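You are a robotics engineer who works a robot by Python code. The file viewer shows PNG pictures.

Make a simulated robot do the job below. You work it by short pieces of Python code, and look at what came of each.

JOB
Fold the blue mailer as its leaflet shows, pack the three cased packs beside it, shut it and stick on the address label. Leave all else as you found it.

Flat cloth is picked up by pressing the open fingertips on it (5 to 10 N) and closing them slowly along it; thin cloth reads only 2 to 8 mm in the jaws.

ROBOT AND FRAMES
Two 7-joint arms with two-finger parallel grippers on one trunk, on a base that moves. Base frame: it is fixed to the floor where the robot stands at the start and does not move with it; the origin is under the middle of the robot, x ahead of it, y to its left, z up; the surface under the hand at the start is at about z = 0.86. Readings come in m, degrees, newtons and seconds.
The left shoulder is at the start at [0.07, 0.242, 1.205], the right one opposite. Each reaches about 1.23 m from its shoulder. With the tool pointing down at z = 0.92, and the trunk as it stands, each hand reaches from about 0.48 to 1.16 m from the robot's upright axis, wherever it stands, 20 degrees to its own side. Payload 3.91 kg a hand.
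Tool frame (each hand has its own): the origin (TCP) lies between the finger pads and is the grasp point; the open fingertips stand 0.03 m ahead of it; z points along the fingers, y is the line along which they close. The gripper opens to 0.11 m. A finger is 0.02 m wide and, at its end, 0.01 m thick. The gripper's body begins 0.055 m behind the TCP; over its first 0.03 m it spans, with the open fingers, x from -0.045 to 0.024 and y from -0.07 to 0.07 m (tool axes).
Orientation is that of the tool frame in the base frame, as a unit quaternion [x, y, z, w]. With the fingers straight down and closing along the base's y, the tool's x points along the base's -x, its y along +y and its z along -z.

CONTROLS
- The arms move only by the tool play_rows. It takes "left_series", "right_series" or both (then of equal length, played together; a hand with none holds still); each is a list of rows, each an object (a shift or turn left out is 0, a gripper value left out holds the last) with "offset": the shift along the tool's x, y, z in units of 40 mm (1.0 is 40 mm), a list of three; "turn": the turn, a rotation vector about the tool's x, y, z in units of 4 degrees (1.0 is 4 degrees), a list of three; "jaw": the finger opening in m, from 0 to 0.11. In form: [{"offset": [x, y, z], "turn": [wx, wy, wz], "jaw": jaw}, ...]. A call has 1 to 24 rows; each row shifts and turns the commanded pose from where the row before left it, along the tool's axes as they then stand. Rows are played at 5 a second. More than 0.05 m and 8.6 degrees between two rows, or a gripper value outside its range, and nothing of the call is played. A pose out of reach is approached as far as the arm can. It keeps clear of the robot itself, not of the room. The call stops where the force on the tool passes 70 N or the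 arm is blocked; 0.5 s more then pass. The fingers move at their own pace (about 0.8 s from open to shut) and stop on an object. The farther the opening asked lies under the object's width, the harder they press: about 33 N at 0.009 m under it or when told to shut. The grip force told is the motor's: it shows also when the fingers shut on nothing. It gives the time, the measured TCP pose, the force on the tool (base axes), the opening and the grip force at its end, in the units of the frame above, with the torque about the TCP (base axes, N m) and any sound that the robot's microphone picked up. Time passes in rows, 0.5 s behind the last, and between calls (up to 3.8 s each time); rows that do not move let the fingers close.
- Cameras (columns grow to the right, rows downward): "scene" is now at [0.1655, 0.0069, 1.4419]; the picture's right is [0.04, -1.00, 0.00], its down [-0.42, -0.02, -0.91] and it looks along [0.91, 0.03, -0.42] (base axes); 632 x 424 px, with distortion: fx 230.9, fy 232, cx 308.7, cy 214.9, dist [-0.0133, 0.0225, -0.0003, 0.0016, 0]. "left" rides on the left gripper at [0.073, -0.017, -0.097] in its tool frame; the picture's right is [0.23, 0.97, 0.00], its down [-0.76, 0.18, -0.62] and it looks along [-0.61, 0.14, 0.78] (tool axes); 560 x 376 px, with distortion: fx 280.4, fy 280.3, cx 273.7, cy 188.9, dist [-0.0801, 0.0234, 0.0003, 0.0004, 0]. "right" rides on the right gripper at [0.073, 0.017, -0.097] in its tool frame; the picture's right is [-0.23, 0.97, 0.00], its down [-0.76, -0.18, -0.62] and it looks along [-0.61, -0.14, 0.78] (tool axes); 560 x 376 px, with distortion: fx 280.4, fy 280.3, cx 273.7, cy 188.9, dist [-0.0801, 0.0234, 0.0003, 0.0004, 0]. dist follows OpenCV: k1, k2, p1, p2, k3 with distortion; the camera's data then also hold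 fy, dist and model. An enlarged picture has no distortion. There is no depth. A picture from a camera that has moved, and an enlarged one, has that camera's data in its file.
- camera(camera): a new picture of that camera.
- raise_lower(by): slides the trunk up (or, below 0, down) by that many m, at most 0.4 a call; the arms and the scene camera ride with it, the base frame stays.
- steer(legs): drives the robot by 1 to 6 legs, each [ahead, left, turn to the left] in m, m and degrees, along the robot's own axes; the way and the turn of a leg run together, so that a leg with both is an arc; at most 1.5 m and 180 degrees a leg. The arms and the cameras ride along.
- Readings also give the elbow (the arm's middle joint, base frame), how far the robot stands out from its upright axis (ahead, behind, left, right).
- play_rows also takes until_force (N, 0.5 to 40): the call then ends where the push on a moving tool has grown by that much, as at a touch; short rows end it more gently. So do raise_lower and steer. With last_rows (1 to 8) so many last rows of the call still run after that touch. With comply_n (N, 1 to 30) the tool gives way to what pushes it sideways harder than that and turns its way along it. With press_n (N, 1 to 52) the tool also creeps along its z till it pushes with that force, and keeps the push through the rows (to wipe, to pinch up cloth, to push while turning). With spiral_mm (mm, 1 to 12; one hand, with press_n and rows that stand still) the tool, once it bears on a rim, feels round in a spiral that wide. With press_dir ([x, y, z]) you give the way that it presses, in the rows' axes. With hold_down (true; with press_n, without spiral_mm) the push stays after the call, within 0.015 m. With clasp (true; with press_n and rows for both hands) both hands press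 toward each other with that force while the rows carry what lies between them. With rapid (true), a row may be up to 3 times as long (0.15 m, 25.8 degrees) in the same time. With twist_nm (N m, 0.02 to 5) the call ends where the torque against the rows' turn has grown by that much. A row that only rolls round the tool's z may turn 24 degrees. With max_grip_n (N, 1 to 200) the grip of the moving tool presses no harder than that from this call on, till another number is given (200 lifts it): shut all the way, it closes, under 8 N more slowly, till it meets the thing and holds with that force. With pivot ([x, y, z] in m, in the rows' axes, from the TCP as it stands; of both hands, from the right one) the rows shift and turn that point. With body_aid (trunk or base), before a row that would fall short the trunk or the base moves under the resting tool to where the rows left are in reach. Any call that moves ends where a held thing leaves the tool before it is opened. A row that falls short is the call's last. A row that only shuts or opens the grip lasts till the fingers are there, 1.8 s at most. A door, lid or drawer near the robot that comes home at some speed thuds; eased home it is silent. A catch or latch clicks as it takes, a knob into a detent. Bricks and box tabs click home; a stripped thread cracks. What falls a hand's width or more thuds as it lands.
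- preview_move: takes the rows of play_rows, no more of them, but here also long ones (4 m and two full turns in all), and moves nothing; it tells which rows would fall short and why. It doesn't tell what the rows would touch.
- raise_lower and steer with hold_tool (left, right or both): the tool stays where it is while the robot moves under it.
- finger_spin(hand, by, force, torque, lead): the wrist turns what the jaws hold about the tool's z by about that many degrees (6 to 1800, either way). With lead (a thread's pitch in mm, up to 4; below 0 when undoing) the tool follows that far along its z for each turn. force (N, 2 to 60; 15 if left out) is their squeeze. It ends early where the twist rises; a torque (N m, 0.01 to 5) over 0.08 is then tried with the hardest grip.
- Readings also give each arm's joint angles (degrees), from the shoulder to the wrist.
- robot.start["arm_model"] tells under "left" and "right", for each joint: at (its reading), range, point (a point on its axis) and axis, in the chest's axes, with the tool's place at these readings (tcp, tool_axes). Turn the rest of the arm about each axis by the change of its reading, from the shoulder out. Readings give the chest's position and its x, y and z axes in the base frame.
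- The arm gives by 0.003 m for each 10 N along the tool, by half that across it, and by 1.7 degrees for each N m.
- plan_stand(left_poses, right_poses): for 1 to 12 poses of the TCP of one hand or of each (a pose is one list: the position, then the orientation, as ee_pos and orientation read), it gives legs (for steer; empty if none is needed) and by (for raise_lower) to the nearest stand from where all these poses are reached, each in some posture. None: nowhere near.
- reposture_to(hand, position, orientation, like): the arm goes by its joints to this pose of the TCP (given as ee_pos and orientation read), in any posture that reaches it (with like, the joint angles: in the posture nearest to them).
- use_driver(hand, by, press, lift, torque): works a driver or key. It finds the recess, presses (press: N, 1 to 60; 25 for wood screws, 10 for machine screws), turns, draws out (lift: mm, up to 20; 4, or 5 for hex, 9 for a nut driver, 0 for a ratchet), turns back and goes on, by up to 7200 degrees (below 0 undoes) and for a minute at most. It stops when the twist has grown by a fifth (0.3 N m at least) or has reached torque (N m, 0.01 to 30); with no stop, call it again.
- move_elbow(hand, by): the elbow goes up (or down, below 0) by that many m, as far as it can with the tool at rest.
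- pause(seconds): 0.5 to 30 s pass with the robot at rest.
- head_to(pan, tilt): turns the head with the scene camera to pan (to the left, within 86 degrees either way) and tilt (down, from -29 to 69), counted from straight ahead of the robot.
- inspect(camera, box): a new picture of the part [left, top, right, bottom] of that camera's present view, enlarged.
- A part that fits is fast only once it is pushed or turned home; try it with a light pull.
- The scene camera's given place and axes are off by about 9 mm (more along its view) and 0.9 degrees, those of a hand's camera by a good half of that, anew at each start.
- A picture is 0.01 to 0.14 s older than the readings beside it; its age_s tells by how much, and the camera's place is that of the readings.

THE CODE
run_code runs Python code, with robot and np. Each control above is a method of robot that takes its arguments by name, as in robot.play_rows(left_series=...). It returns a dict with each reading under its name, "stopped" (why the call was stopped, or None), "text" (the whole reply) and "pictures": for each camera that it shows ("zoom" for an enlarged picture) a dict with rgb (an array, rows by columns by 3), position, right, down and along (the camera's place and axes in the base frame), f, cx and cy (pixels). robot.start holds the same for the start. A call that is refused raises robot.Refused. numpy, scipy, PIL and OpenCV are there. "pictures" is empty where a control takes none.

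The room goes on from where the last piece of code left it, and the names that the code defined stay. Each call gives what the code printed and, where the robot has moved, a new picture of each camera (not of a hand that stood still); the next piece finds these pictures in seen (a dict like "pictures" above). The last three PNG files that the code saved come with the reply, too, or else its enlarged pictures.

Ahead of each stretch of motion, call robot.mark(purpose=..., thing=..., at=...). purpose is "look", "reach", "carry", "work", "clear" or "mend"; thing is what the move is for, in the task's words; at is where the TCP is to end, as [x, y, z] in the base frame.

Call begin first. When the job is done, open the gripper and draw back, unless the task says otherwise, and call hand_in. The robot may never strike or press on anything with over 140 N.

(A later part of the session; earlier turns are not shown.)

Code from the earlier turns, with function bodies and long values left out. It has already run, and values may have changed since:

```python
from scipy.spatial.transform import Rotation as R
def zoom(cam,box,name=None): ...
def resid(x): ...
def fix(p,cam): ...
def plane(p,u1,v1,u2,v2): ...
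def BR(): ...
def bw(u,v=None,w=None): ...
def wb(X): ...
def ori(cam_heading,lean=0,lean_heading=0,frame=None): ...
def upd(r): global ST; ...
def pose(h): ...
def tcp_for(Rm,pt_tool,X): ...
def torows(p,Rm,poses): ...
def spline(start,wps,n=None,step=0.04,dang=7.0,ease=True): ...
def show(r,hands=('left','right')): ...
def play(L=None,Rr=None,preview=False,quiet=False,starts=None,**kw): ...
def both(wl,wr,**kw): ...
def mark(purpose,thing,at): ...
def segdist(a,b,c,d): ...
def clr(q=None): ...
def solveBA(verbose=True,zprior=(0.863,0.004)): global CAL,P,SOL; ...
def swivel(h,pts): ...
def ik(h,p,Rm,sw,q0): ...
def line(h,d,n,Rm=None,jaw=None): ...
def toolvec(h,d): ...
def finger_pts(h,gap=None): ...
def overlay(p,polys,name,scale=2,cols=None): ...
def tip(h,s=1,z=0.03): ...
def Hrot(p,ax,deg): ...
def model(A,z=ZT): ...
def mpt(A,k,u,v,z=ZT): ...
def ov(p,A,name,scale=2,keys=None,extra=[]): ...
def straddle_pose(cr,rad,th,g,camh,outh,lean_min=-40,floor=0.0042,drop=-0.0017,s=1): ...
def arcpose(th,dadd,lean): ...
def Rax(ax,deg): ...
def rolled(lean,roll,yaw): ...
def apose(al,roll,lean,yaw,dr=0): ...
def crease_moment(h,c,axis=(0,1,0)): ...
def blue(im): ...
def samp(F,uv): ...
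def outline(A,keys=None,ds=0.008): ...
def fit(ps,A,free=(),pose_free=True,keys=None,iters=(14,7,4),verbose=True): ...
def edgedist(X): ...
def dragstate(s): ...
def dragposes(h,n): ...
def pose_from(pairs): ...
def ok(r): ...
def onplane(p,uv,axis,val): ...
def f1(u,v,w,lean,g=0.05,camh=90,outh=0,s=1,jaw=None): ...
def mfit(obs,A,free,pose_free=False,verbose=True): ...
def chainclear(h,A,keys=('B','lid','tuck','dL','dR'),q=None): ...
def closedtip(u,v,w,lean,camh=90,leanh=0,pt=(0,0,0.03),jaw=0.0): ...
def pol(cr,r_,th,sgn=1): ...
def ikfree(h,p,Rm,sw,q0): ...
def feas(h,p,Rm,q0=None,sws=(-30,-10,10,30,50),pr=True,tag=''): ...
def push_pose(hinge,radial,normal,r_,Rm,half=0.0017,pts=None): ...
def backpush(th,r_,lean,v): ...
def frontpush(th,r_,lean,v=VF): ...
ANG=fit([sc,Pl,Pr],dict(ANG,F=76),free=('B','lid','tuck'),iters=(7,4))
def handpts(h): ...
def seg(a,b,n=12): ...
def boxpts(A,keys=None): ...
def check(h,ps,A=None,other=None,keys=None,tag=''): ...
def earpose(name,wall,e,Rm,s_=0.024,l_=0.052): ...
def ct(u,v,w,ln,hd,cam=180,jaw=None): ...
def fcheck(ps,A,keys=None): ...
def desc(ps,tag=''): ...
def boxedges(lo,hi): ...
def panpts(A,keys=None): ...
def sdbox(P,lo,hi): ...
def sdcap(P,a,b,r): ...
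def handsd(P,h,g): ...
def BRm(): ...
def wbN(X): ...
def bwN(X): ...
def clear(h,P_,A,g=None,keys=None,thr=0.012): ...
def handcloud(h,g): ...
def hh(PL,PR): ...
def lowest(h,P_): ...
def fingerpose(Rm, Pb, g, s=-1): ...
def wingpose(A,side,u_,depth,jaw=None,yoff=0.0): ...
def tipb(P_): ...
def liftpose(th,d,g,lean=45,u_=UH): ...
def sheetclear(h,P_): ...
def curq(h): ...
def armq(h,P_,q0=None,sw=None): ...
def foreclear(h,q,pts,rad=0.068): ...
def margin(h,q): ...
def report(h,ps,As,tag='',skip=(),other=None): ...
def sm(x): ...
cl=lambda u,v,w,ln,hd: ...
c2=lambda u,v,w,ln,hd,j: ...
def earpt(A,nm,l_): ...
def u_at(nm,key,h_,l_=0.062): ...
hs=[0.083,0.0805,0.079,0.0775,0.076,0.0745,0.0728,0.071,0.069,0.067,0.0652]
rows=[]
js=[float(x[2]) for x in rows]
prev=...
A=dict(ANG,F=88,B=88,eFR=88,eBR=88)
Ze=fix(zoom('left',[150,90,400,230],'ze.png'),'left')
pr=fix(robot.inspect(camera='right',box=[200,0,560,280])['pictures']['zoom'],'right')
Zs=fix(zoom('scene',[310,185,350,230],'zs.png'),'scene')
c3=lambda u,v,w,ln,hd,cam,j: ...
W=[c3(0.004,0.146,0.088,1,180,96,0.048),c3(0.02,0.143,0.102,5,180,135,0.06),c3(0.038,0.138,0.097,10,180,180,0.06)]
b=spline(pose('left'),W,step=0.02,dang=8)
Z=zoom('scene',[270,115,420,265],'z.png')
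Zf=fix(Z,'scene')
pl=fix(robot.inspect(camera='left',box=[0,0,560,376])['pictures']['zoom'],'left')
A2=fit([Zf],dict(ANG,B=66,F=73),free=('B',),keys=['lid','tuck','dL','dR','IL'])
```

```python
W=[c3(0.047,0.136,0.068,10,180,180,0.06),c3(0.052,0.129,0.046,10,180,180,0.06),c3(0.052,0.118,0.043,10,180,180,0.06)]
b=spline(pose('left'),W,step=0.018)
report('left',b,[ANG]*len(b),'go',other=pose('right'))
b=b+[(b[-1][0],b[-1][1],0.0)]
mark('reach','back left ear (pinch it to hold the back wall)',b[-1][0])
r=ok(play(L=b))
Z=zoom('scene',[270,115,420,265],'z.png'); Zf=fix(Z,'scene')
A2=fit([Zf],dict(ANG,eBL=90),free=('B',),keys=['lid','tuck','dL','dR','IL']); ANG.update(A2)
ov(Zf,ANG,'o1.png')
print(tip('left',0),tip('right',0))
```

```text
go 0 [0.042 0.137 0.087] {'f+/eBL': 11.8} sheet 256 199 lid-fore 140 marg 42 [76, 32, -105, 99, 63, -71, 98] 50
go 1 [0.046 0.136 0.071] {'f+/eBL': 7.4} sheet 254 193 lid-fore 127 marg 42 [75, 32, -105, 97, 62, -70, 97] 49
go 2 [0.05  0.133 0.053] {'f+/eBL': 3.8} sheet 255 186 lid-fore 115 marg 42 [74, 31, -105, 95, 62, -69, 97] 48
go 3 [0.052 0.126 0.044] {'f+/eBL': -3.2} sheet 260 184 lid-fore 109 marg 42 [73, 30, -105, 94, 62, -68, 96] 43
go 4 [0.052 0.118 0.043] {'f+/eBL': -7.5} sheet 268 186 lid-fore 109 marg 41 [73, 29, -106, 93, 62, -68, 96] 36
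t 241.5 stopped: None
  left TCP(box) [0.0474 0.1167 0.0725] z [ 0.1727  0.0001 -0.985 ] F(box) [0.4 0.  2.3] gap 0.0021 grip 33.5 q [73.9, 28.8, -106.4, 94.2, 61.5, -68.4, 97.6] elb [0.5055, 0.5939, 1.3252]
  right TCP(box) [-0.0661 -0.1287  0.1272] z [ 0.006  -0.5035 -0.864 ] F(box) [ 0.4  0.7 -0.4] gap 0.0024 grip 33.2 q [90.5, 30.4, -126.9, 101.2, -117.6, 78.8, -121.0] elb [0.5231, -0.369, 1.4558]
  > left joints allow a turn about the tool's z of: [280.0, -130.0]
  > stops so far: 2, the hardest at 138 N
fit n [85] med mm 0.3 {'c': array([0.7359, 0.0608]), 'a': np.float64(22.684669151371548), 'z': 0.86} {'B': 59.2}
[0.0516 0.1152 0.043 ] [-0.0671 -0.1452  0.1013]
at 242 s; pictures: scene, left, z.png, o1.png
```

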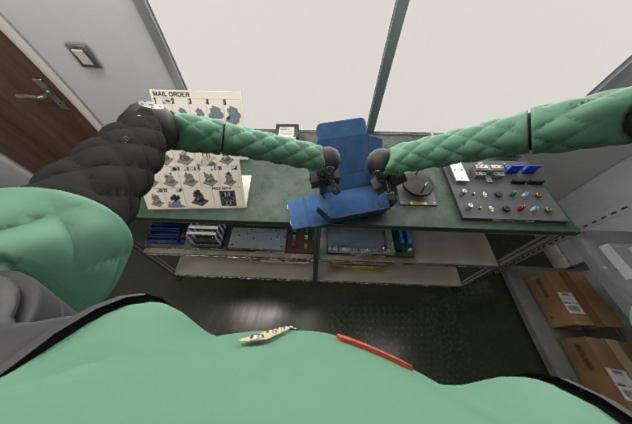

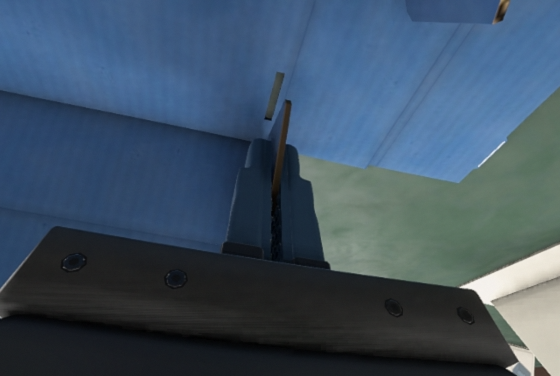

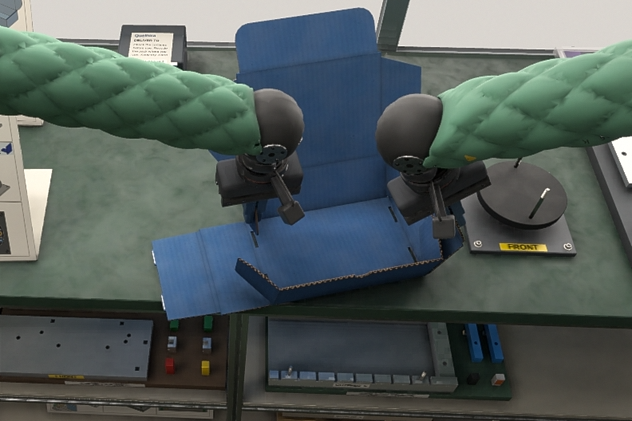

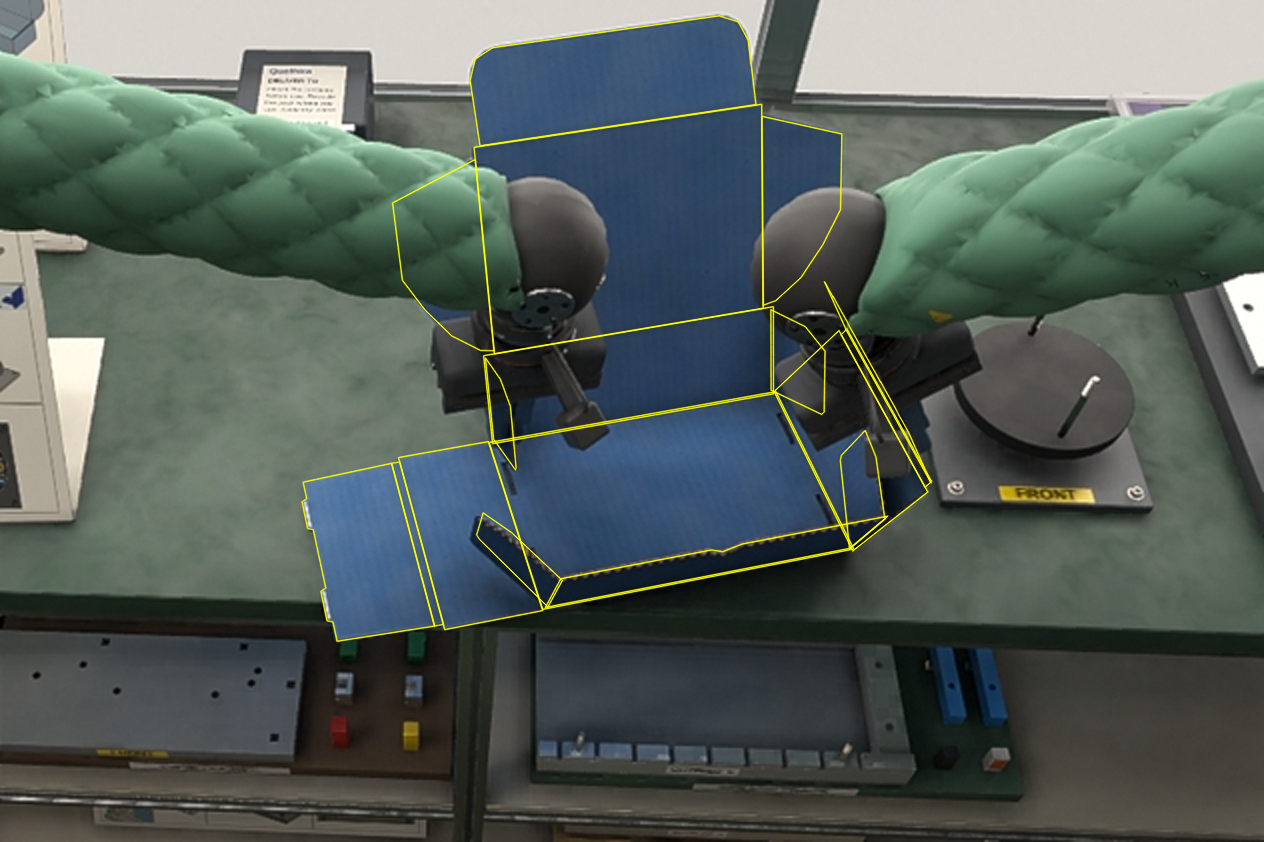

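```python
ANG.update(eBL=90,eFL=55,F=73,eFR=75,eBR=68,SR=56,tR=3,IR=58)
def twotip(Ap,Bm,side=0.0):
    Ap=np.array(Ap,float);Bm=np.array(Bm,float);g=np.linalg.norm(Ap-Bm);y=(Ap-Bm)/g
    z=np.array([0,0,-1.]);z=z-(z@y)*y;z/=np.linalg.norm(z)
    if side: z=R.from_rotvec(np.radians(side)*y).apply(z)
    x=np.cross(y,z)
    return (bw(*((Ap+Bm)/2-0.03*z)),BRm()@np.c_[x,y,z],float(min(g,0.11)))
def rotB(P_,dB,dz=0.0):
    piv=bw(0.0797,0,0.0019); Q=R.from_rotvec(-np.radians(dB)*BRm()[:,1]).as_matrix()
    return (piv+Q@(P_[0]-piv)+np.array([0,0,dz]),Q@P_[1],0.0)
LP=c3(0.050,0.1165,0.042,-14,180,180,0.0)
for Bw in (59,75,88):
    P_=rotB(LP,Bw-59.2); report('left',[P_],[dict(ANG,B=Bw,F=80)],'L%d'%Bw,skip=('eBL',))
RW=[((-0.02,-0.172,0.090),(-0.124,-0.190,0.066),dict(SR=56,tR=3,IR=58,B=59)),
    ((-0.019,-0.14,0.088),(-0.122,-0.156,0.063),dict(SR=74,tR=4,IR=62,B=70,eFR=80,eBR=80,F=70)),
    ((-0.018,-0.107,0.087),(-0.120,-0.121,0.060),dict(SR=89,tR=6,IR=62,B=86,eFR=90,eBR=90,F=69)),
    ((-0.03,-0.097,0.086),(-0.0835,-0.121,0.060),dict(SR=89,tR=6,IR=78,B=88,eFR=90,eBR=90,F=88)),
    ((-0.045,-0.085,0.078),(-0.0815,-0.123,0.056),dict(SR=89,tR=7,IR=92,B=88,eFR=90,eBR=90,F=88)),
    ((-0.052,-0.081,0.055),(-0.080,-0.124,0.044),dict(SR=89,tR=8,IR=120,B=88,eFR=90,eBR=90,F=88)),
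    ((-0.058,-0.089,0.038),(-0.075,-0.125,0.034),dict(SR=89,tR=14,IR=134,B=88,eFR=90,eBR=90,F=88)),
    ((-0.060,-0.100,0.030),(-0.062,-0.1245,0.030),dict(SR=89,tR=30,IR=134,B=88,eFR=90,eBR=90,F=88))]
RP=[twotip(a_,b_) for a_,b_,_ in RW]; RA=[dict(ANG,**x[2]) for x in RW]
print([round(x[2],3) for x in RP])
report('right',RP,RA,'R',other=rotB(LP,28))
```

```text
L59 0 [0.05  0.117 0.042] {} sheet 256 150 lid-fore 43 marg 43 [73, 27, -104, 81, 92, -70, 75] 
L75 0 [0.04  0.117 0.032] {} sheet 266 177 lid-fore 43 marg 41 [73, 28, -106, 90, 72, -67, 91] 
L88 0 [0.034 0.117 0.023] {} sheet 274 194 lid-fore 43 marg 39 [72, 28, -108, 95, 54, -68, 103] 
[0.108, 0.107, 0.106, 0.064, 0.057, 0.052, 0.04, 0.025]
R 0 [-0.072 -0.181  0.078] {'f+/IR': 5.7} sheet 568 627 lid-fore 254 marg 20 [90, 44, -127, 100, -105, 43, -59] 149
R 1 [-0.071 -0.148  0.076] {'f+/tR': 8.0, 'f+/IR': -1.5} sheet 538 598 lid-fore 220 marg 20 [90, 42, -127, 102, -109, 43, -52] 118
R 2 [-0.069 -0.114  0.074] {'f+/SR': 11.6, 'f+/tR': 5.8, 'f+/IR': -3.9} sheet 508 569 lid-fore 161 marg 19 [90, 40, -128, 103, -113, 42, -45] 89
R 3 [-0.057 -0.109  0.073] {'f-/F': 1.2, 'f-/eFR': 1.2, 'f-/SR': 0.3, 'f-/tR': 9.8, 'f+/IR': -0.6} sheet 534 594 lid-fore 166 marg 20 [89, 43, -127, 103, -116, 31, -61] 111
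R 4 [-0.063 -0.104  0.067] {'f-/F': 1.9, 'f-/eFR': 1.9, 'f-/SR': -0.4, 'f-/tR': 9.4, 'f+/IR': -0.3} sheet 535 603 lid-fore 152 marg 20 [88, 42, -127, 100, -94, 31, -102] 138
R 5 [-0.066 -0.103  0.049] {'f-/F': 2.8, 'f-/eFR': 2.8, 'f-/SR': -0.1, 'f-/tR': 8.2, 'f+/IR': -0.7, 'f-/IR': 10.4} sheet 533 568 lid-fore 118 marg 21 [87, 38, -126, 97, -93, 42, -111] 124
R 6 [-0.066 -0.107  0.036] {'f+/F': 11.2, 'f-/F': 2.3, 'f-/eFR': 2.2, 'f-/SR': -0.9, 'f-/tR': 4.4, 'f+/IR': -0.6, 'f-/IR': 6.5} sheet 528 547 lid-fore 99 marg 21 [86, 36, -126, 95, -94, 48, -117] 122
R 7 [-0.061 -0.112  0.03 ] {'f+/F': 9.1, 'f-/F': 8.7, 'f-/eFR': 3.9, 'f-/SR': -0.2, 'f-/tR': -0.1, 'f+/IR': 1.0, 'f-/IR': 3.2} sheet 515 527 lid-fore 83 marg 21 [86, 34, -126, 93, -97, 53, -135] 115
at 242 s; pictures: none, as the robot has not moved
```

```python
p,Rm=pose('right'); U=BRm()[:,0]
Wr=[(p-0.027*U,Rm,0.016),c3(-0.103,-0.172,0.098,17,110,160,0.016),c3(-0.088,-0.186,0.087,10,165,125,0.075),RP[0]]
a=[(p,Rm,0.016)]+spline((p,Rm),Wr,step=0.022,dang=8)
n_=len(a)
# jaw schedule
js=np.interp(np.arange(n_),[0,4,n_-2,n_-1],[0.016,0.016,0.108,0.108]); a=[(x[0],x[1],float(j)) for x,j in zip(a,js)]
report('right',a,[ANG]*n_,'go')
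pl_,Rl_=pose('left')
b=[(pl_,Rl_,0.012)]+[(x[0],x[1],0.012) for x in spline((pl_,Rl_),[LP],n=6,step=0.02)]
b=b+[LP]*(n_-len(b))
print(len(a),len(b),min(hh(x,y) for x,y in zip(b,a)))
pv=play(L=b,Rr=a,preview=True)
```

```text
go 0 [-0.067 -0.145  0.101] {'f+/eFR': 11.2, 'f+/IR': 9.0, 'f-/IR': 2.0} sheet 468 468 lid-fore 208 marg 20 [90, 30, -127, 100, -117, 78, -122] 
go 1 [-0.082 -0.144  0.101] {'f+/IR': 10.5, 'f-/IR': 0.6} sheet 475 474 lid-fore 221 marg 20 [90, 31, -127, 102, -118, 79, -121] 
go 2 [-0.095 -0.147  0.101] {'f+/IR': 11.4, 'f-/IR': 11.2} sheet 491 489 lid-fore 234 marg 20 [91, 32, -127, 104, -118, 78, -119] 
go 3 [-0.099 -0.157  0.1  ] {'f+/IR': 10.9} sheet 521 515 lid-fore 245 marg 19 [91, 35, -128, 104, -117, 73, -114] 
go 4 [-0.102 -0.166  0.099] {'f+/IR': 11.0} sheet 550 542 lid-fore 255 marg 19 [92, 38, -128, 105, -117, 68, -110] 
go 5 [-0.103 -0.172  0.098] {'f+/IR': 9.3} sheet 572 565 lid-fore 265 marg 19 [92, 40, -128, 105, -117, 63, -106] 
go 6 [-0.103 -0.176  0.097] {'f+/IR': 5.2} sheet 585 577 lid-fore 266 marg 19 [92, 41, -128, 105, -115, 60, -101] 
go 7 [-0.1   -0.179  0.095] {'f+/IR': 1.8} sheet 591 589 lid-fore 266 marg 19 [92, 42, -128, 104, -113, 57, -96] 
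go 8 [-0.097 -0.183  0.092] {'f+/IR': -3.0} sheet 594 601 lid-fore 264 marg 19 [92, 43, -128, 103, -111, 55, -91] 
go 9 [-0.092 -0.185  0.089] {'f+/IR': -3.4} sheet 591 611 lid-fore 263 marg 20 [92, 44, -127, 103, -109, 51, -86] 
go 10 [-0.088 -0.186  0.087] {'f+/IR': -2.5} sheet 588 620 lid-fore 262 marg 20 [91, 44, -127, 102, -108, 49, -80] 
go 11 [-0.083 -0.186  0.084] {'f+/IR': -0.5} sheet 582 624 lid-fore 260 marg 20 [91, 44, -127, 101, -107, 47, -74] 
go 12 [-0.078 -0.184  0.081] {'f+/IR': 1.5} sheet 575 626 lid-fore 257 marg 20 [91, 44, -127, 100, -106, 45, -68] 
go 13 [-0.074 -0.182  0.079] {'f+/IR': 4.0} sheet 571 627 lid-fore 254 marg 20 [90, 44, -127, 100, -106, 43, -62] 
go 14 [-0.072 -0.181  0.078] {'f+/IR': 5.7} sheet 568 627 lid-fore 253 marg 20 [90, 44, -127, 100, -105, 43, -59] 
15 15 36
preview 15 every row is in reach
at 242 s; pictures: scene
```

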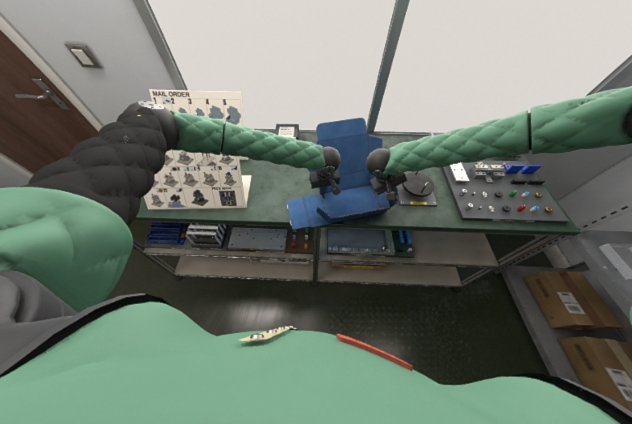

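```python
W0=twotip((-0.02,-0.182,0.090),(-0.124,-0.198,0.066))
Wr=[(p-0.028*U,Rm,0.016),c3(-0.106,-0.186,0.098,17,110,160,0.016),c3(-0.09,-0.205,0.087,10,165,125,0.075),W0]
a=[(p,Rm,0.016)]+spline((p,Rm),Wr,step=0.024,dang=8)
n_=len(a)
js=np.interp(np.arange(n_),[0,5,n_-2,n_-1],[0.016,0.016,0.108,0.108]); a=[(x[0],x[1],float(j)) for x,j in zip(a,js)]
print([min(clear('right',x,ANG,thr=0.03).values(),default=99) for x in a])
b=[(pl_,Rl_,0.012)]+[(x[0],x[1],0.012) for x in spline((pl_,Rl_),[LP],n=6,step=0.02)]
b=b+[LP]*(n_-len(b))
mark('reach','right inner wall (roll it in)',a[-1][0])
r=ok(play(L=b,Rr=a,max_grip_n=200))
Z=zoom('scene',[270,115,420,265],'z.png'); Zf=fix(Z,'scene')
pr=fix(robot.inspect(camera='right',box=[0,0,560,376])['pictures']['zoom'],'right')
A2=fit([Zf],dict(ANG),free=('B',),keys=['lid','tuck','dL','dR','IL']); ANG.update(A2)
ov(Zf,ANG,'o1.png'); ov(pr,ANG,'o2.png')
```

```text
[np.float64(2.0), np.float64(0.3), np.float64(11.8), np.float64(12.3), np.float64(17.4), np.float64(23.7), np.float64(22.4), np.float64(18.9), np.float64(13.1), np.float64(13.0), np.float64(14.4), np.float64(14.9), np.float64(14.9), np.float64(14.5), np.float64(14.5)]
t 246.1 stopped: None
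  left TCP(box) [0.0573 0.1184 0.0702] z [-0.2409  0.0001 -0.9706] F(box) [-0.9 -0.5 -0.5] gap 0.0021 grip 32.9 q [70.7, 28.5, -99.7, 83.2, 88.4, -72.0, 76.6] elb [0.4988, 0.5916, 1.3057]
  right TCP(box) [-0.0767 -0.1903  0.1077] z [ 0.2215  0.0301 -0.9747] F(box) [ 0.1  0.1 -0.4] gap 0.1084 grip 0.1 q [78.0, 49.7, -108.8, 100.7, -111.6, 52.7, -62.1] elb [0.4066, -0.5139, 1.3846]
  > left joints allow a turn about the tool's z of: [240.0, -90.0]
  > right joints allow a turn about the tool's z of: [280.0, -110.0]
  > stops so far: 2, the hardest at 138 N
fit n [95] med mm 0.27 {'c': array([0.7404, 0.0652]), 'a': np.float64(22.582173443066907), 'z': 0.86} {'B': 56.4}
at 246 s; pictures: scene, right, left, z.png, o1.png, o2.png
```

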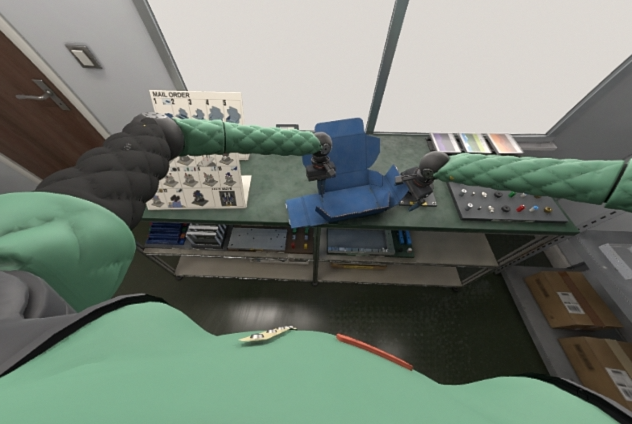

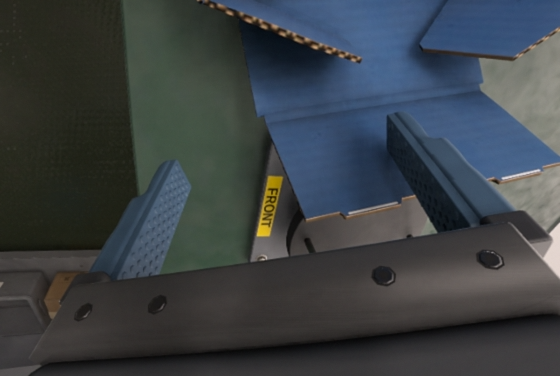

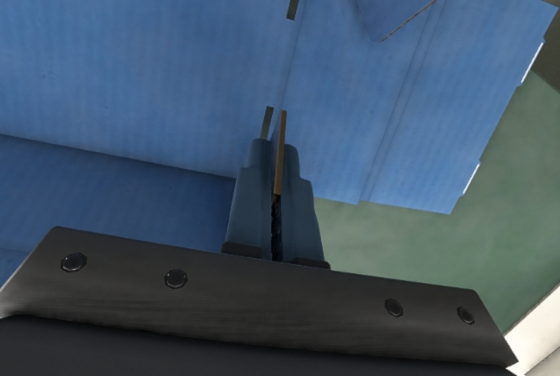

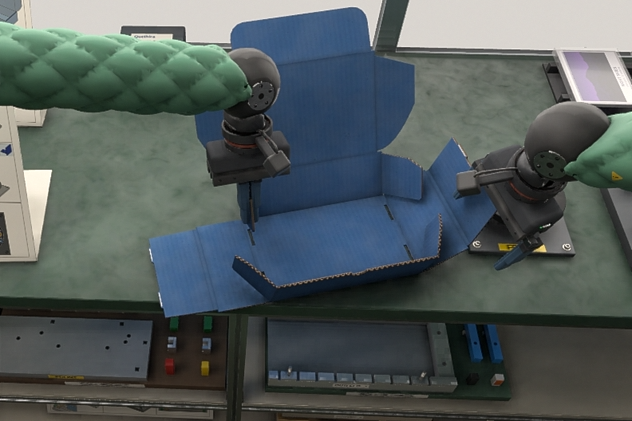

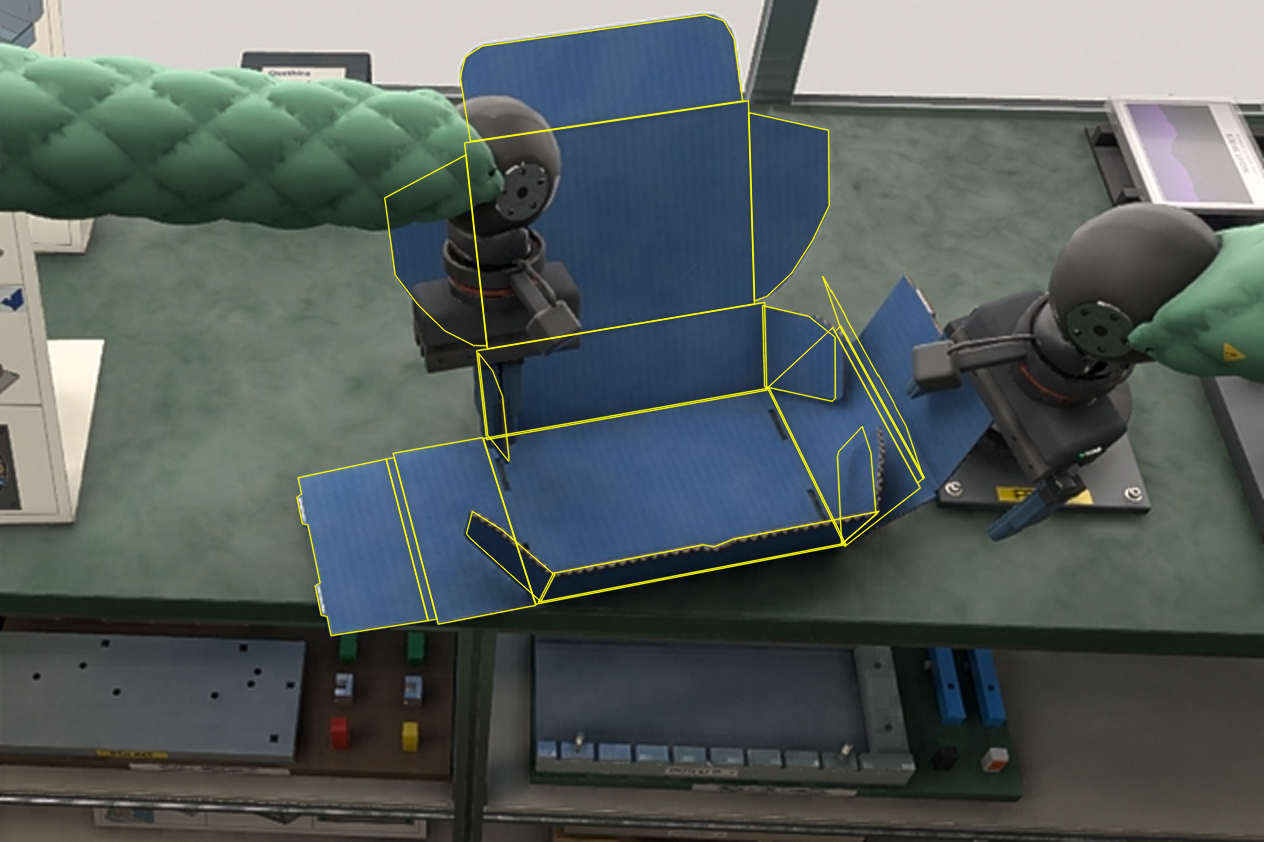

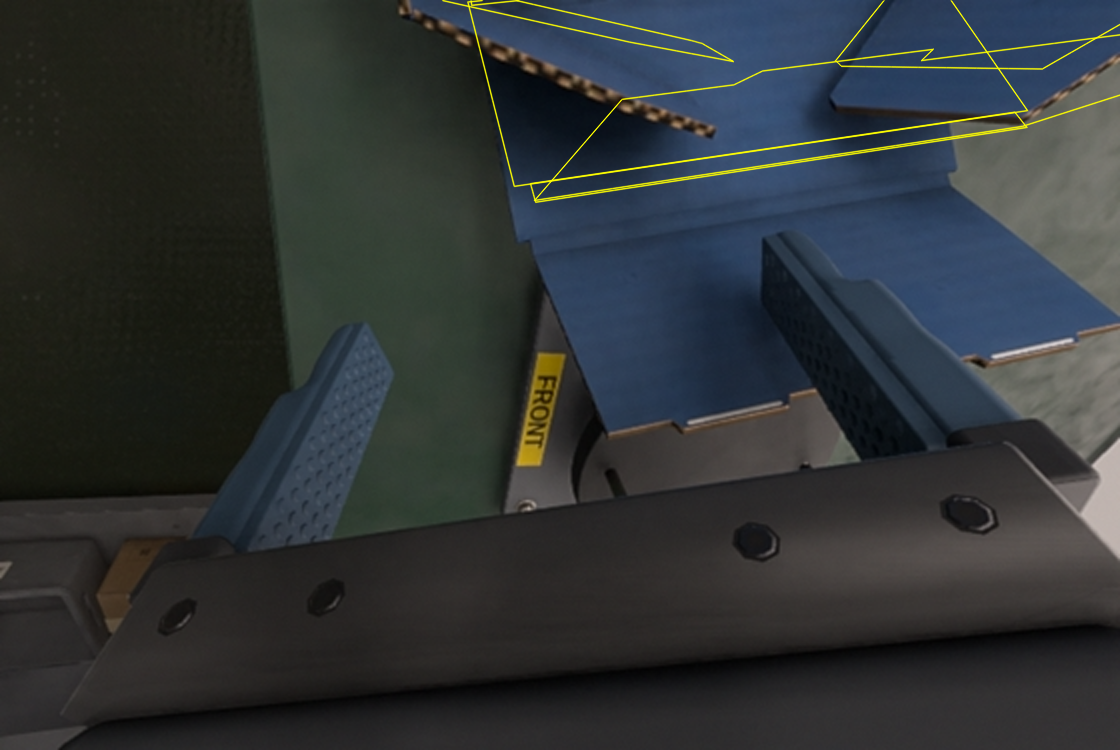

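```python
A2=mfit([(pr,'SR',-0.0785,-0.1937,517/2,241/2),(pr,'SR',0.0785,-0.1937,957/2,171/2),(pr,'IR',-0.0735,-0.271,607/2,432/2),(pr,'IR',-0.057,-0.271,679/2,422/2),(pr,'IR',0.027,-0.271,978/2,357/2),
         (Zf,'IR',0.0735,-0.271,905/2,277/2),(Zf,'IR',-0.0735,-0.271,990/2,420/2),(Zf,'SR',-0.0785,-0.1937,932/2,500/2),(Zf,'IR',-0.0765,-0.2002,938/2,490/2)],dict(ANG,SR=38,tR=3,IR=30),('SR','IR'))
A2=mfit([(pr,'eFR',-0.134,-0.192,716/2,131/2),(pr,'eFR',-0.150,-0.118,403/2,12/2),(pr,'eBR',0.086,-0.192,833/2,104/2),(pr,'eBR',0.134,-0.192,1028/2,117/2)],A2,('eFR','eBR','F'))
ANG.update(A2); ov(Zf,ANG,'o1.png'); ov(pr,ANG,'o2.png')
print(clear('right',(*pose('right'),0.108),ANG,thr=0.03), tip('left',0))
```

```text
{'SR': 37.8, 'IR': 34.2} [0.7404 0.0652] 22.58 res mm [ 0.8 -4.3 -2.1 -5.6 -0.6 -1.2 -2.  -2.3 -0.3 -3.1  1.1 -4.3  4.3 -1.2  1.5 -4.9  2.2 -2.5]
{'eFR': 64.2, 'eBR': 59.0, 'F': 73.4} [0.7404 0.0652] 22.58 res mm [-3.2 -1.   0.6 -3.3  2.1  0.3 -1.6 -0.7]
{'f+/eFR': np.float64(28.1), 'f+/IR': np.float64(-0.8)} [0.044  0.1162 0.0411]
at 246 s; pictures: o1.png, o2.png
```

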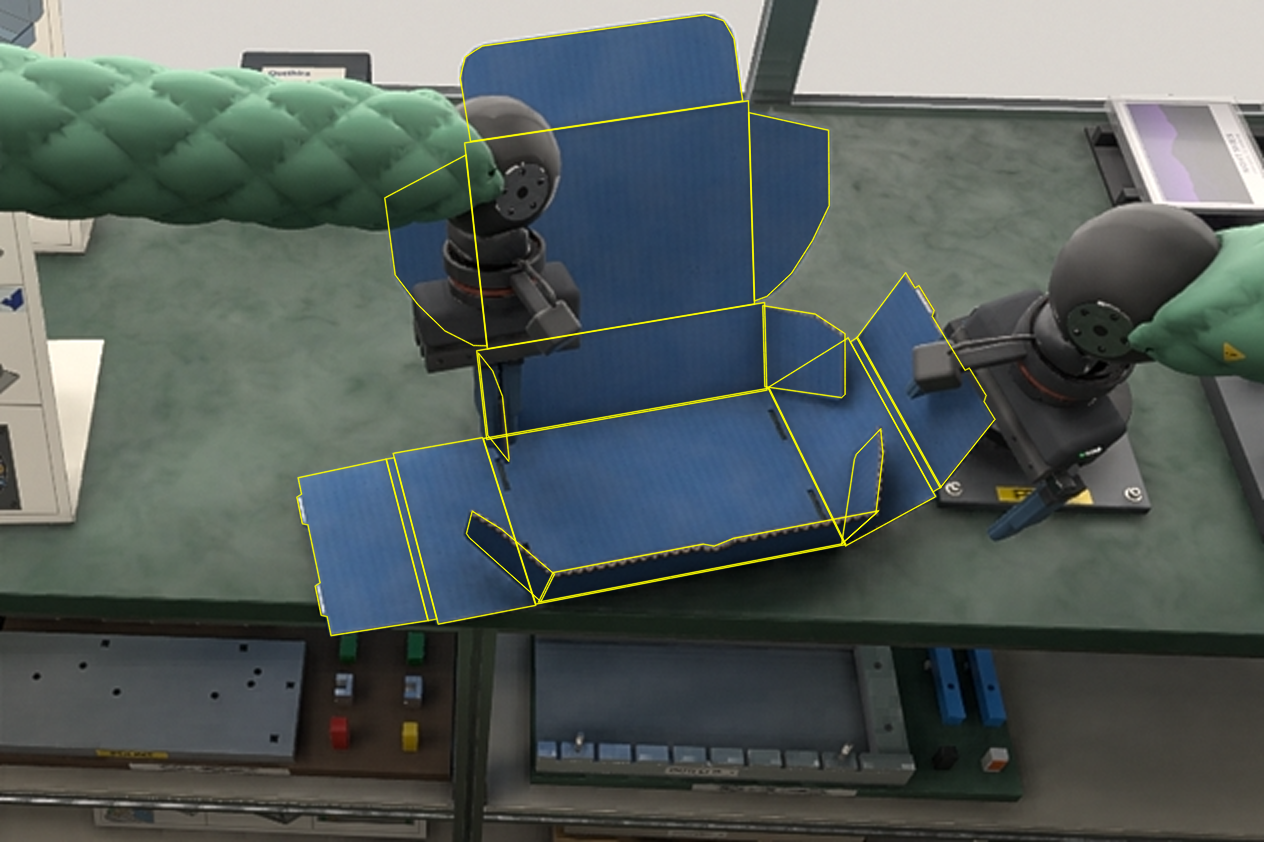

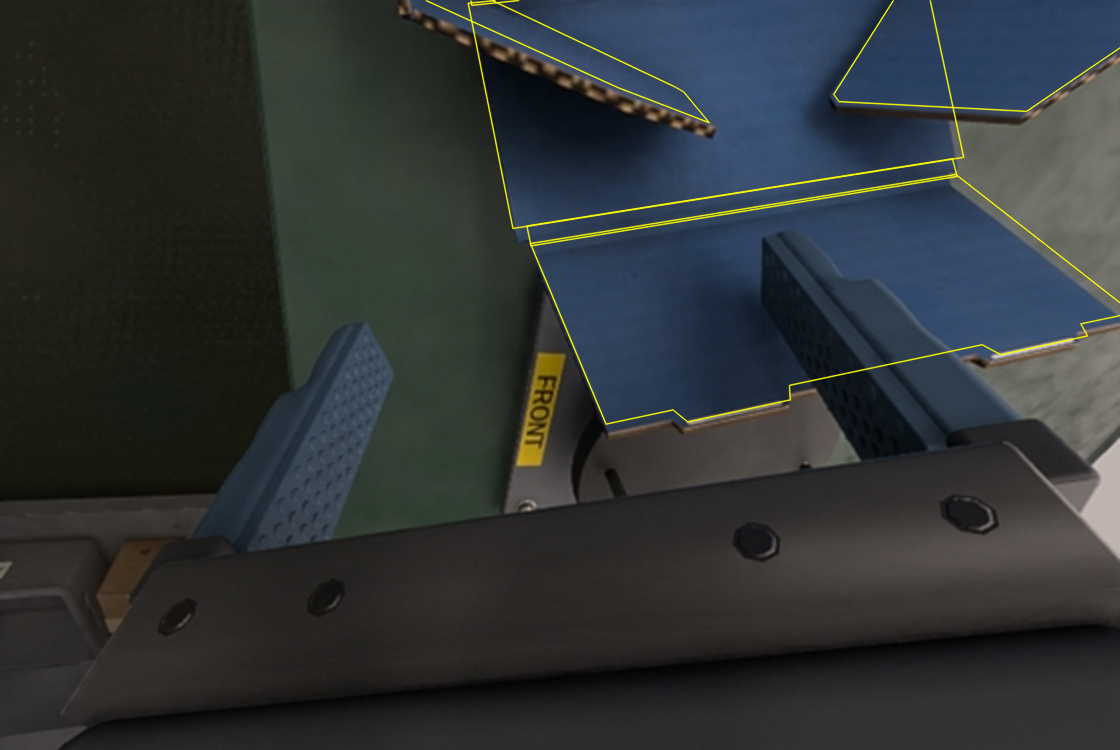

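```python
W1=twotip((-0.022,-0.178,0.125),(-0.126,-0.194,0.101)); W2=twotip((-0.021,-0.190,0.150),(-0.125,-0.206,0.126))
a=spline(pose('right'),[W1,W2],step=0.025); a=[(x[0],x[1],0.108) for x in a]
mark('mend','right inner wall (get to its outer side)',a[-1][0])
r=ok(play(Rr=a))
Z=zoom('scene',[270,115,420,265],'z.png'); Zf=fix(Z,'scene')
pr=fix(robot.inspect(camera='right',box=[0,0,560,376])['pictures']['zoom'],'right')
A=dict(ANG,SR=48,IR=44)
ov(Zf,A,'o1.png'); ov(pr,A,'o2.png')
```

```text
t 247.4 stopped: None
  left TCP(box) [0.05   0.1147 0.0709] z [-0.2409 -0.0004 -0.9706] F(box) [ 0.5  0.2 -0.1] gap 0.0021 grip 33.0 q [70.6, 28.5, -99.7, 83.1, 88.4, -71.9, 76.6] elb [0.5012, 0.5902, 1.306]
  right TCP(box) [-0.0799 -0.198   0.168 ] z [ 0.2215  0.0391 -0.9744] F(box) [-0.3  0.5 -0.6] gap 0.1084 grip 0.1 q [81.2, 52.0, -106.6, 103.6, -108.1, 56.4, -63.4] elb [0.3973, -0.523, 1.412]
  > right joints allow a turn about the tool's z of: [240.0, -110.0]
  > stops so far: 2, the hardest at 138 N
at 247 s; pictures: scene, right, z.png, o1.png, o2.png
```

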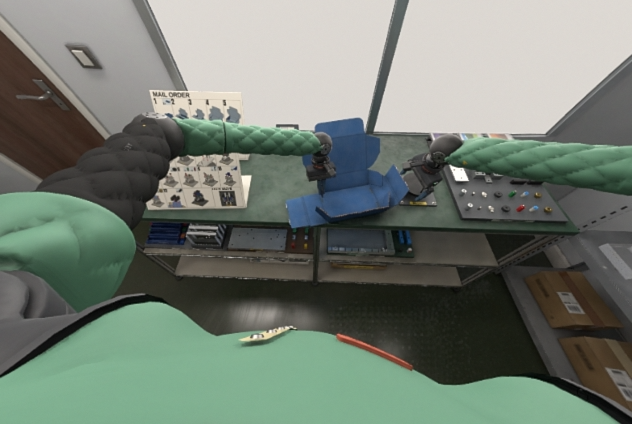

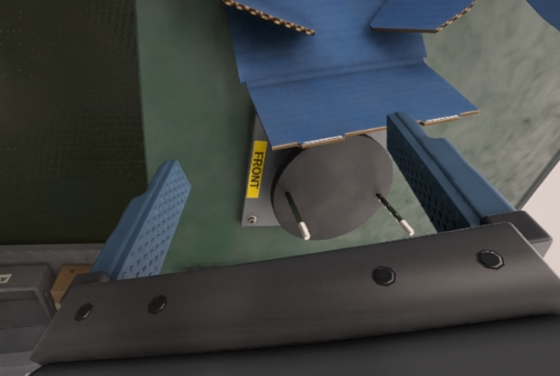

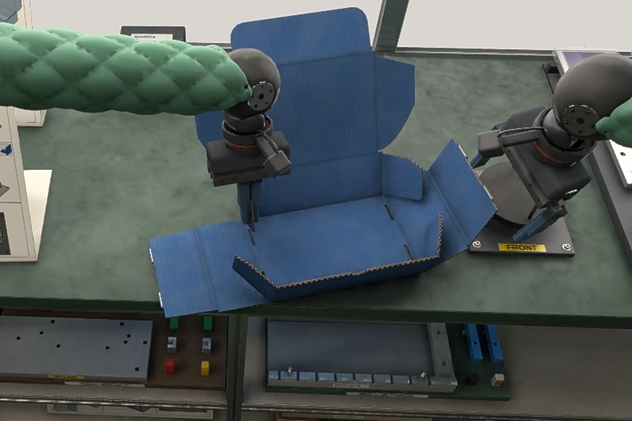

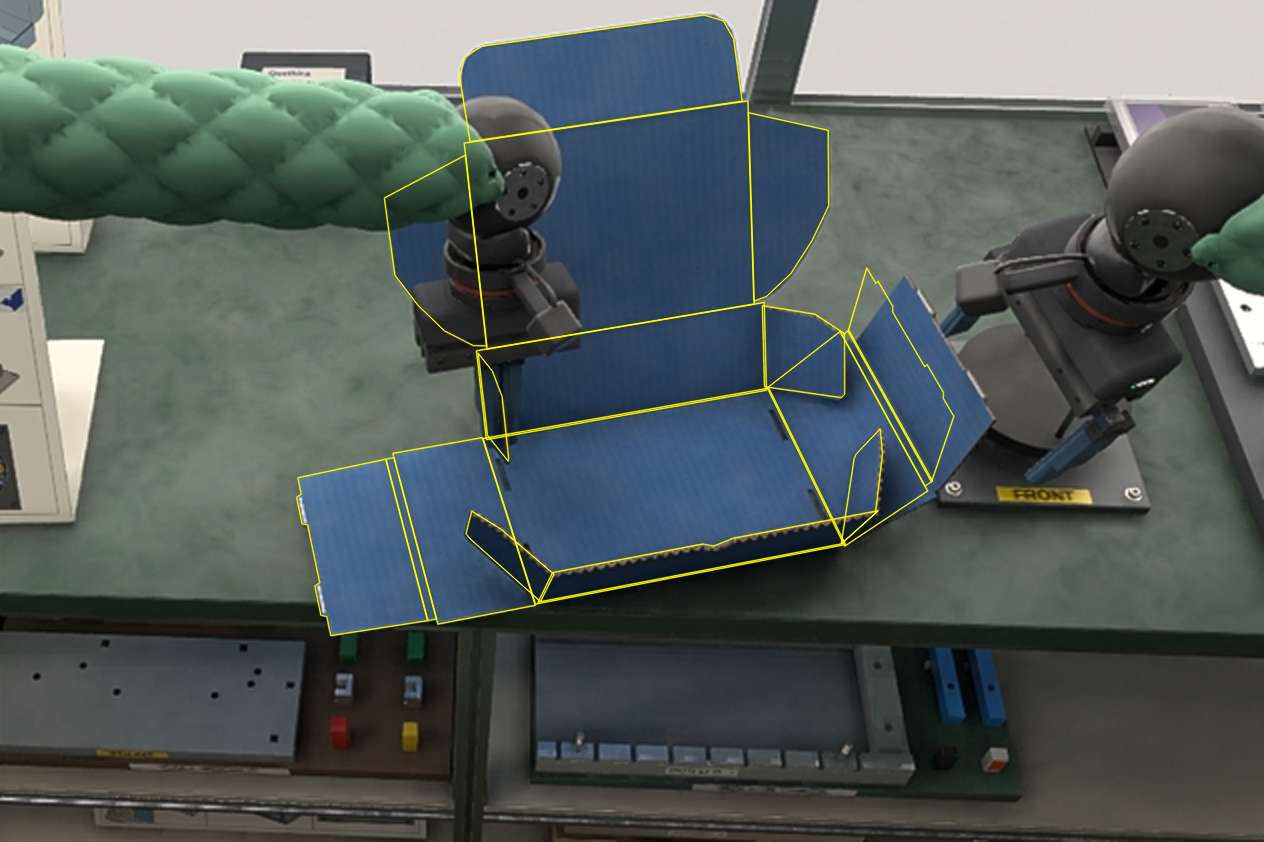

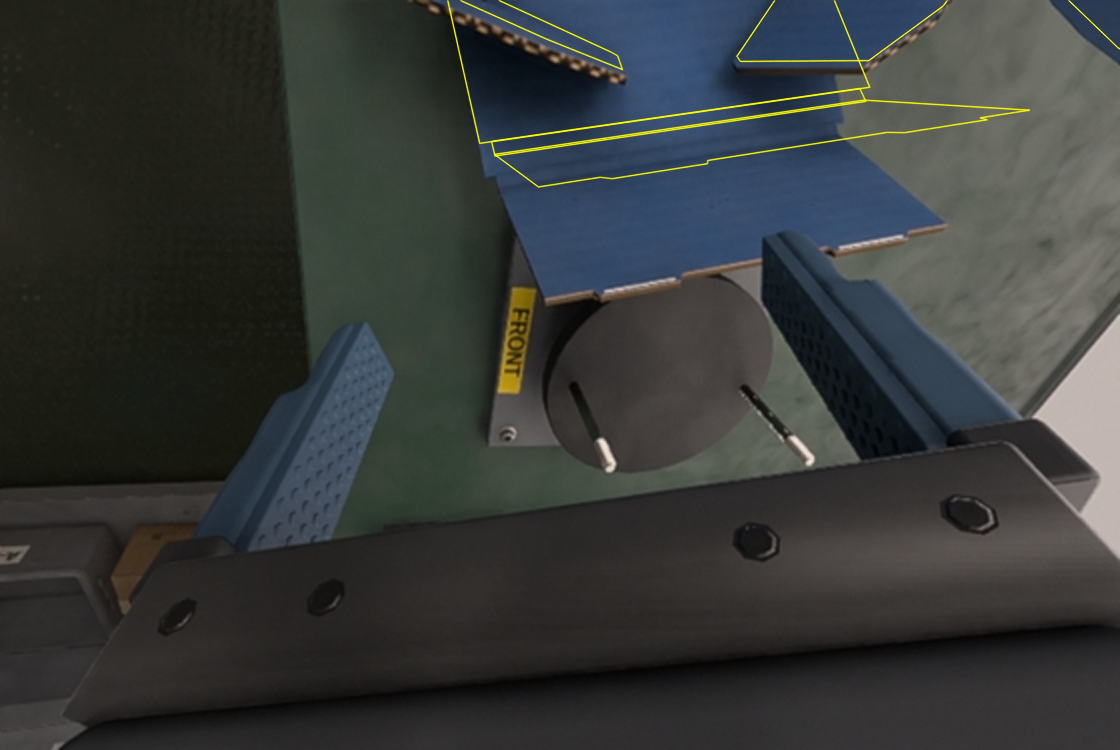

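```python
ANG.update(SR=37,tR=3,IR=34)
Wa=[twotip((-0.021,-0.218,0.14),(-0.125,-0.232,0.116)),twotip((-0.021,-0.226,0.108),(-0.125,-0.240,0.084)),twotip((-0.021,-0.212,0.090),(-0.125,-0.228,0.066))]
a=spline(pose('right'),Wa,step=0.025); a=[(x[0],x[1],0.108) for x in a]
PINS=np.array([[0.911,-0.208,z_] for z_ in np.linspace(0.92,0.974,8)]+[[0.795,-0.23,z_] for z_ in np.linspace(0.92,0.974,8)])
print([min(clear('right',x,ANG,thr=0.03).values(),default=99) for x in a],[round(min(v_.min() for v_ in handsd((PINS-x[0])@x[1],'right',0.108).values())*1000) for x in a])
N=12; PL0=pose('left'); B0=ANG['B']
RR=[];LL=[]
for i in range(1,N+1):
    s=i/N; v_=-0.212+(0.212-0.109)*s
    RR.append(twotip((-0.021+0.003*s,v_,0.090-0.003*s),(-0.125+0.004*s,v_-0.016+0.003*s,0.066-0.006*s))[:2]+(0.108,))
    k=sm((s-0.3)/0.7)*0.6+0.4*np.clip((s-0.3)/0.7,0,1)
    LL.append(rotB(PL0,(86.5-B0)*k))
print(tipb(RR[-1]),tipb(LL[-1]),hh(LL[-1],RR[-1]),clear('left',LL[-1],dict(ANG,B=86.5),thr=0.025))
mark('mend','right inner wall (get to its outer side)',a[-1][0])
r=ok(play(Rr=a))
mark('work','right side wall (push upright)',RR[-1][0])
r=play(L=LL,Rr=RR,until_force=16)
Z=zoom('scene',[270,115,420,265],'z.png'); Zf=fix(Z,'scene')
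pr=fix(robot.inspect(camera='right',box=[0,0,560,376])['pictures']['zoom'],'right')
A=dict(ANG,SR=89,tR=6,IR=62,B=86,eFR=90,eBR=90,F=69)
ov(Zf,A,'o1.png'); ov(pr,A,'o2.png')
```

```text
[np.float64(25.8), np.float64(15.4), np.float64(9.5), np.float64(3.7), np.float64(-4.3)] [89, 79, 71, 61, 58]
[-0.07  -0.116  0.073] [0.028 0.115 0.018] 80 {'f+/base': np.float64(11.6), 'f-/base': np.float64(11.6), 'f+/eBL': np.float64(-5.0), 'f-/eBL': np.float64(1.8), 'f+/SL': np.float64(11.6), 'f-/SL': np.float64(12.9)}
t 248.8 stopped: None
  left TCP(box) [0.05   0.115  0.0709] z [-0.2386  0.0012 -0.9711] F(box) [ 0.8 -0.1  0.3] gap 0.0021 grip 32.6 q [70.8, 28.6, -99.6, 83.3, 88.4, -72.1, 76.7] elb [0.5021, 0.587, 1.3072]
  right TCP(box) [-0.0805 -0.2213  0.1074] z [ 0.2182  0.0242 -0.9756] F(box) [0.3 0.7 0.6] gap 0.1084 grip 0.3 q [78.0, 50.8, -108.4, 98.6, -109.7, 52.3, -65.4] elb [0.4018, -0.5181, 1.386]
  > right joints allow a turn about the tool's z of: [250.0, -110.0]
  > stops so far: 2, the hardest at 138 N
t 253.5 stopped: None
  left TCP(box) [0.0206 0.1166 0.0494] z [ 0.2792  0.0037 -0.9602] F(box) [2.5 3.8 3.8] gap 0.0021 grip 33.0 q [72.7, 28.0, -109.1, 96.2, 52.3, -68.7, 104.9] elb [0.5067, 0.5854, 1.3178]
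  right TCP(box) [-0.078  -0.1176  0.1052] z [ 0.2636  0.0328 -0.9641] F(box) [-1.2 -5.9  3.1] gap 0.1084 grip 0.1 q [76.1, 46.0, -107.9, 104.4, -118.8, 53.6, -49.9] elb [0.4262, -0.4854, 1.3661]
  > left joints allow a turn about the tool's z of: [290.0, -130.0]
  > right joints allow a turn about the tool's z of: [270.0, -130.0]
  > stops so far: 2, the hardest at 138 N
at 253 s; pictures: scene, right, left, z.png, o1.png, o2.png
```

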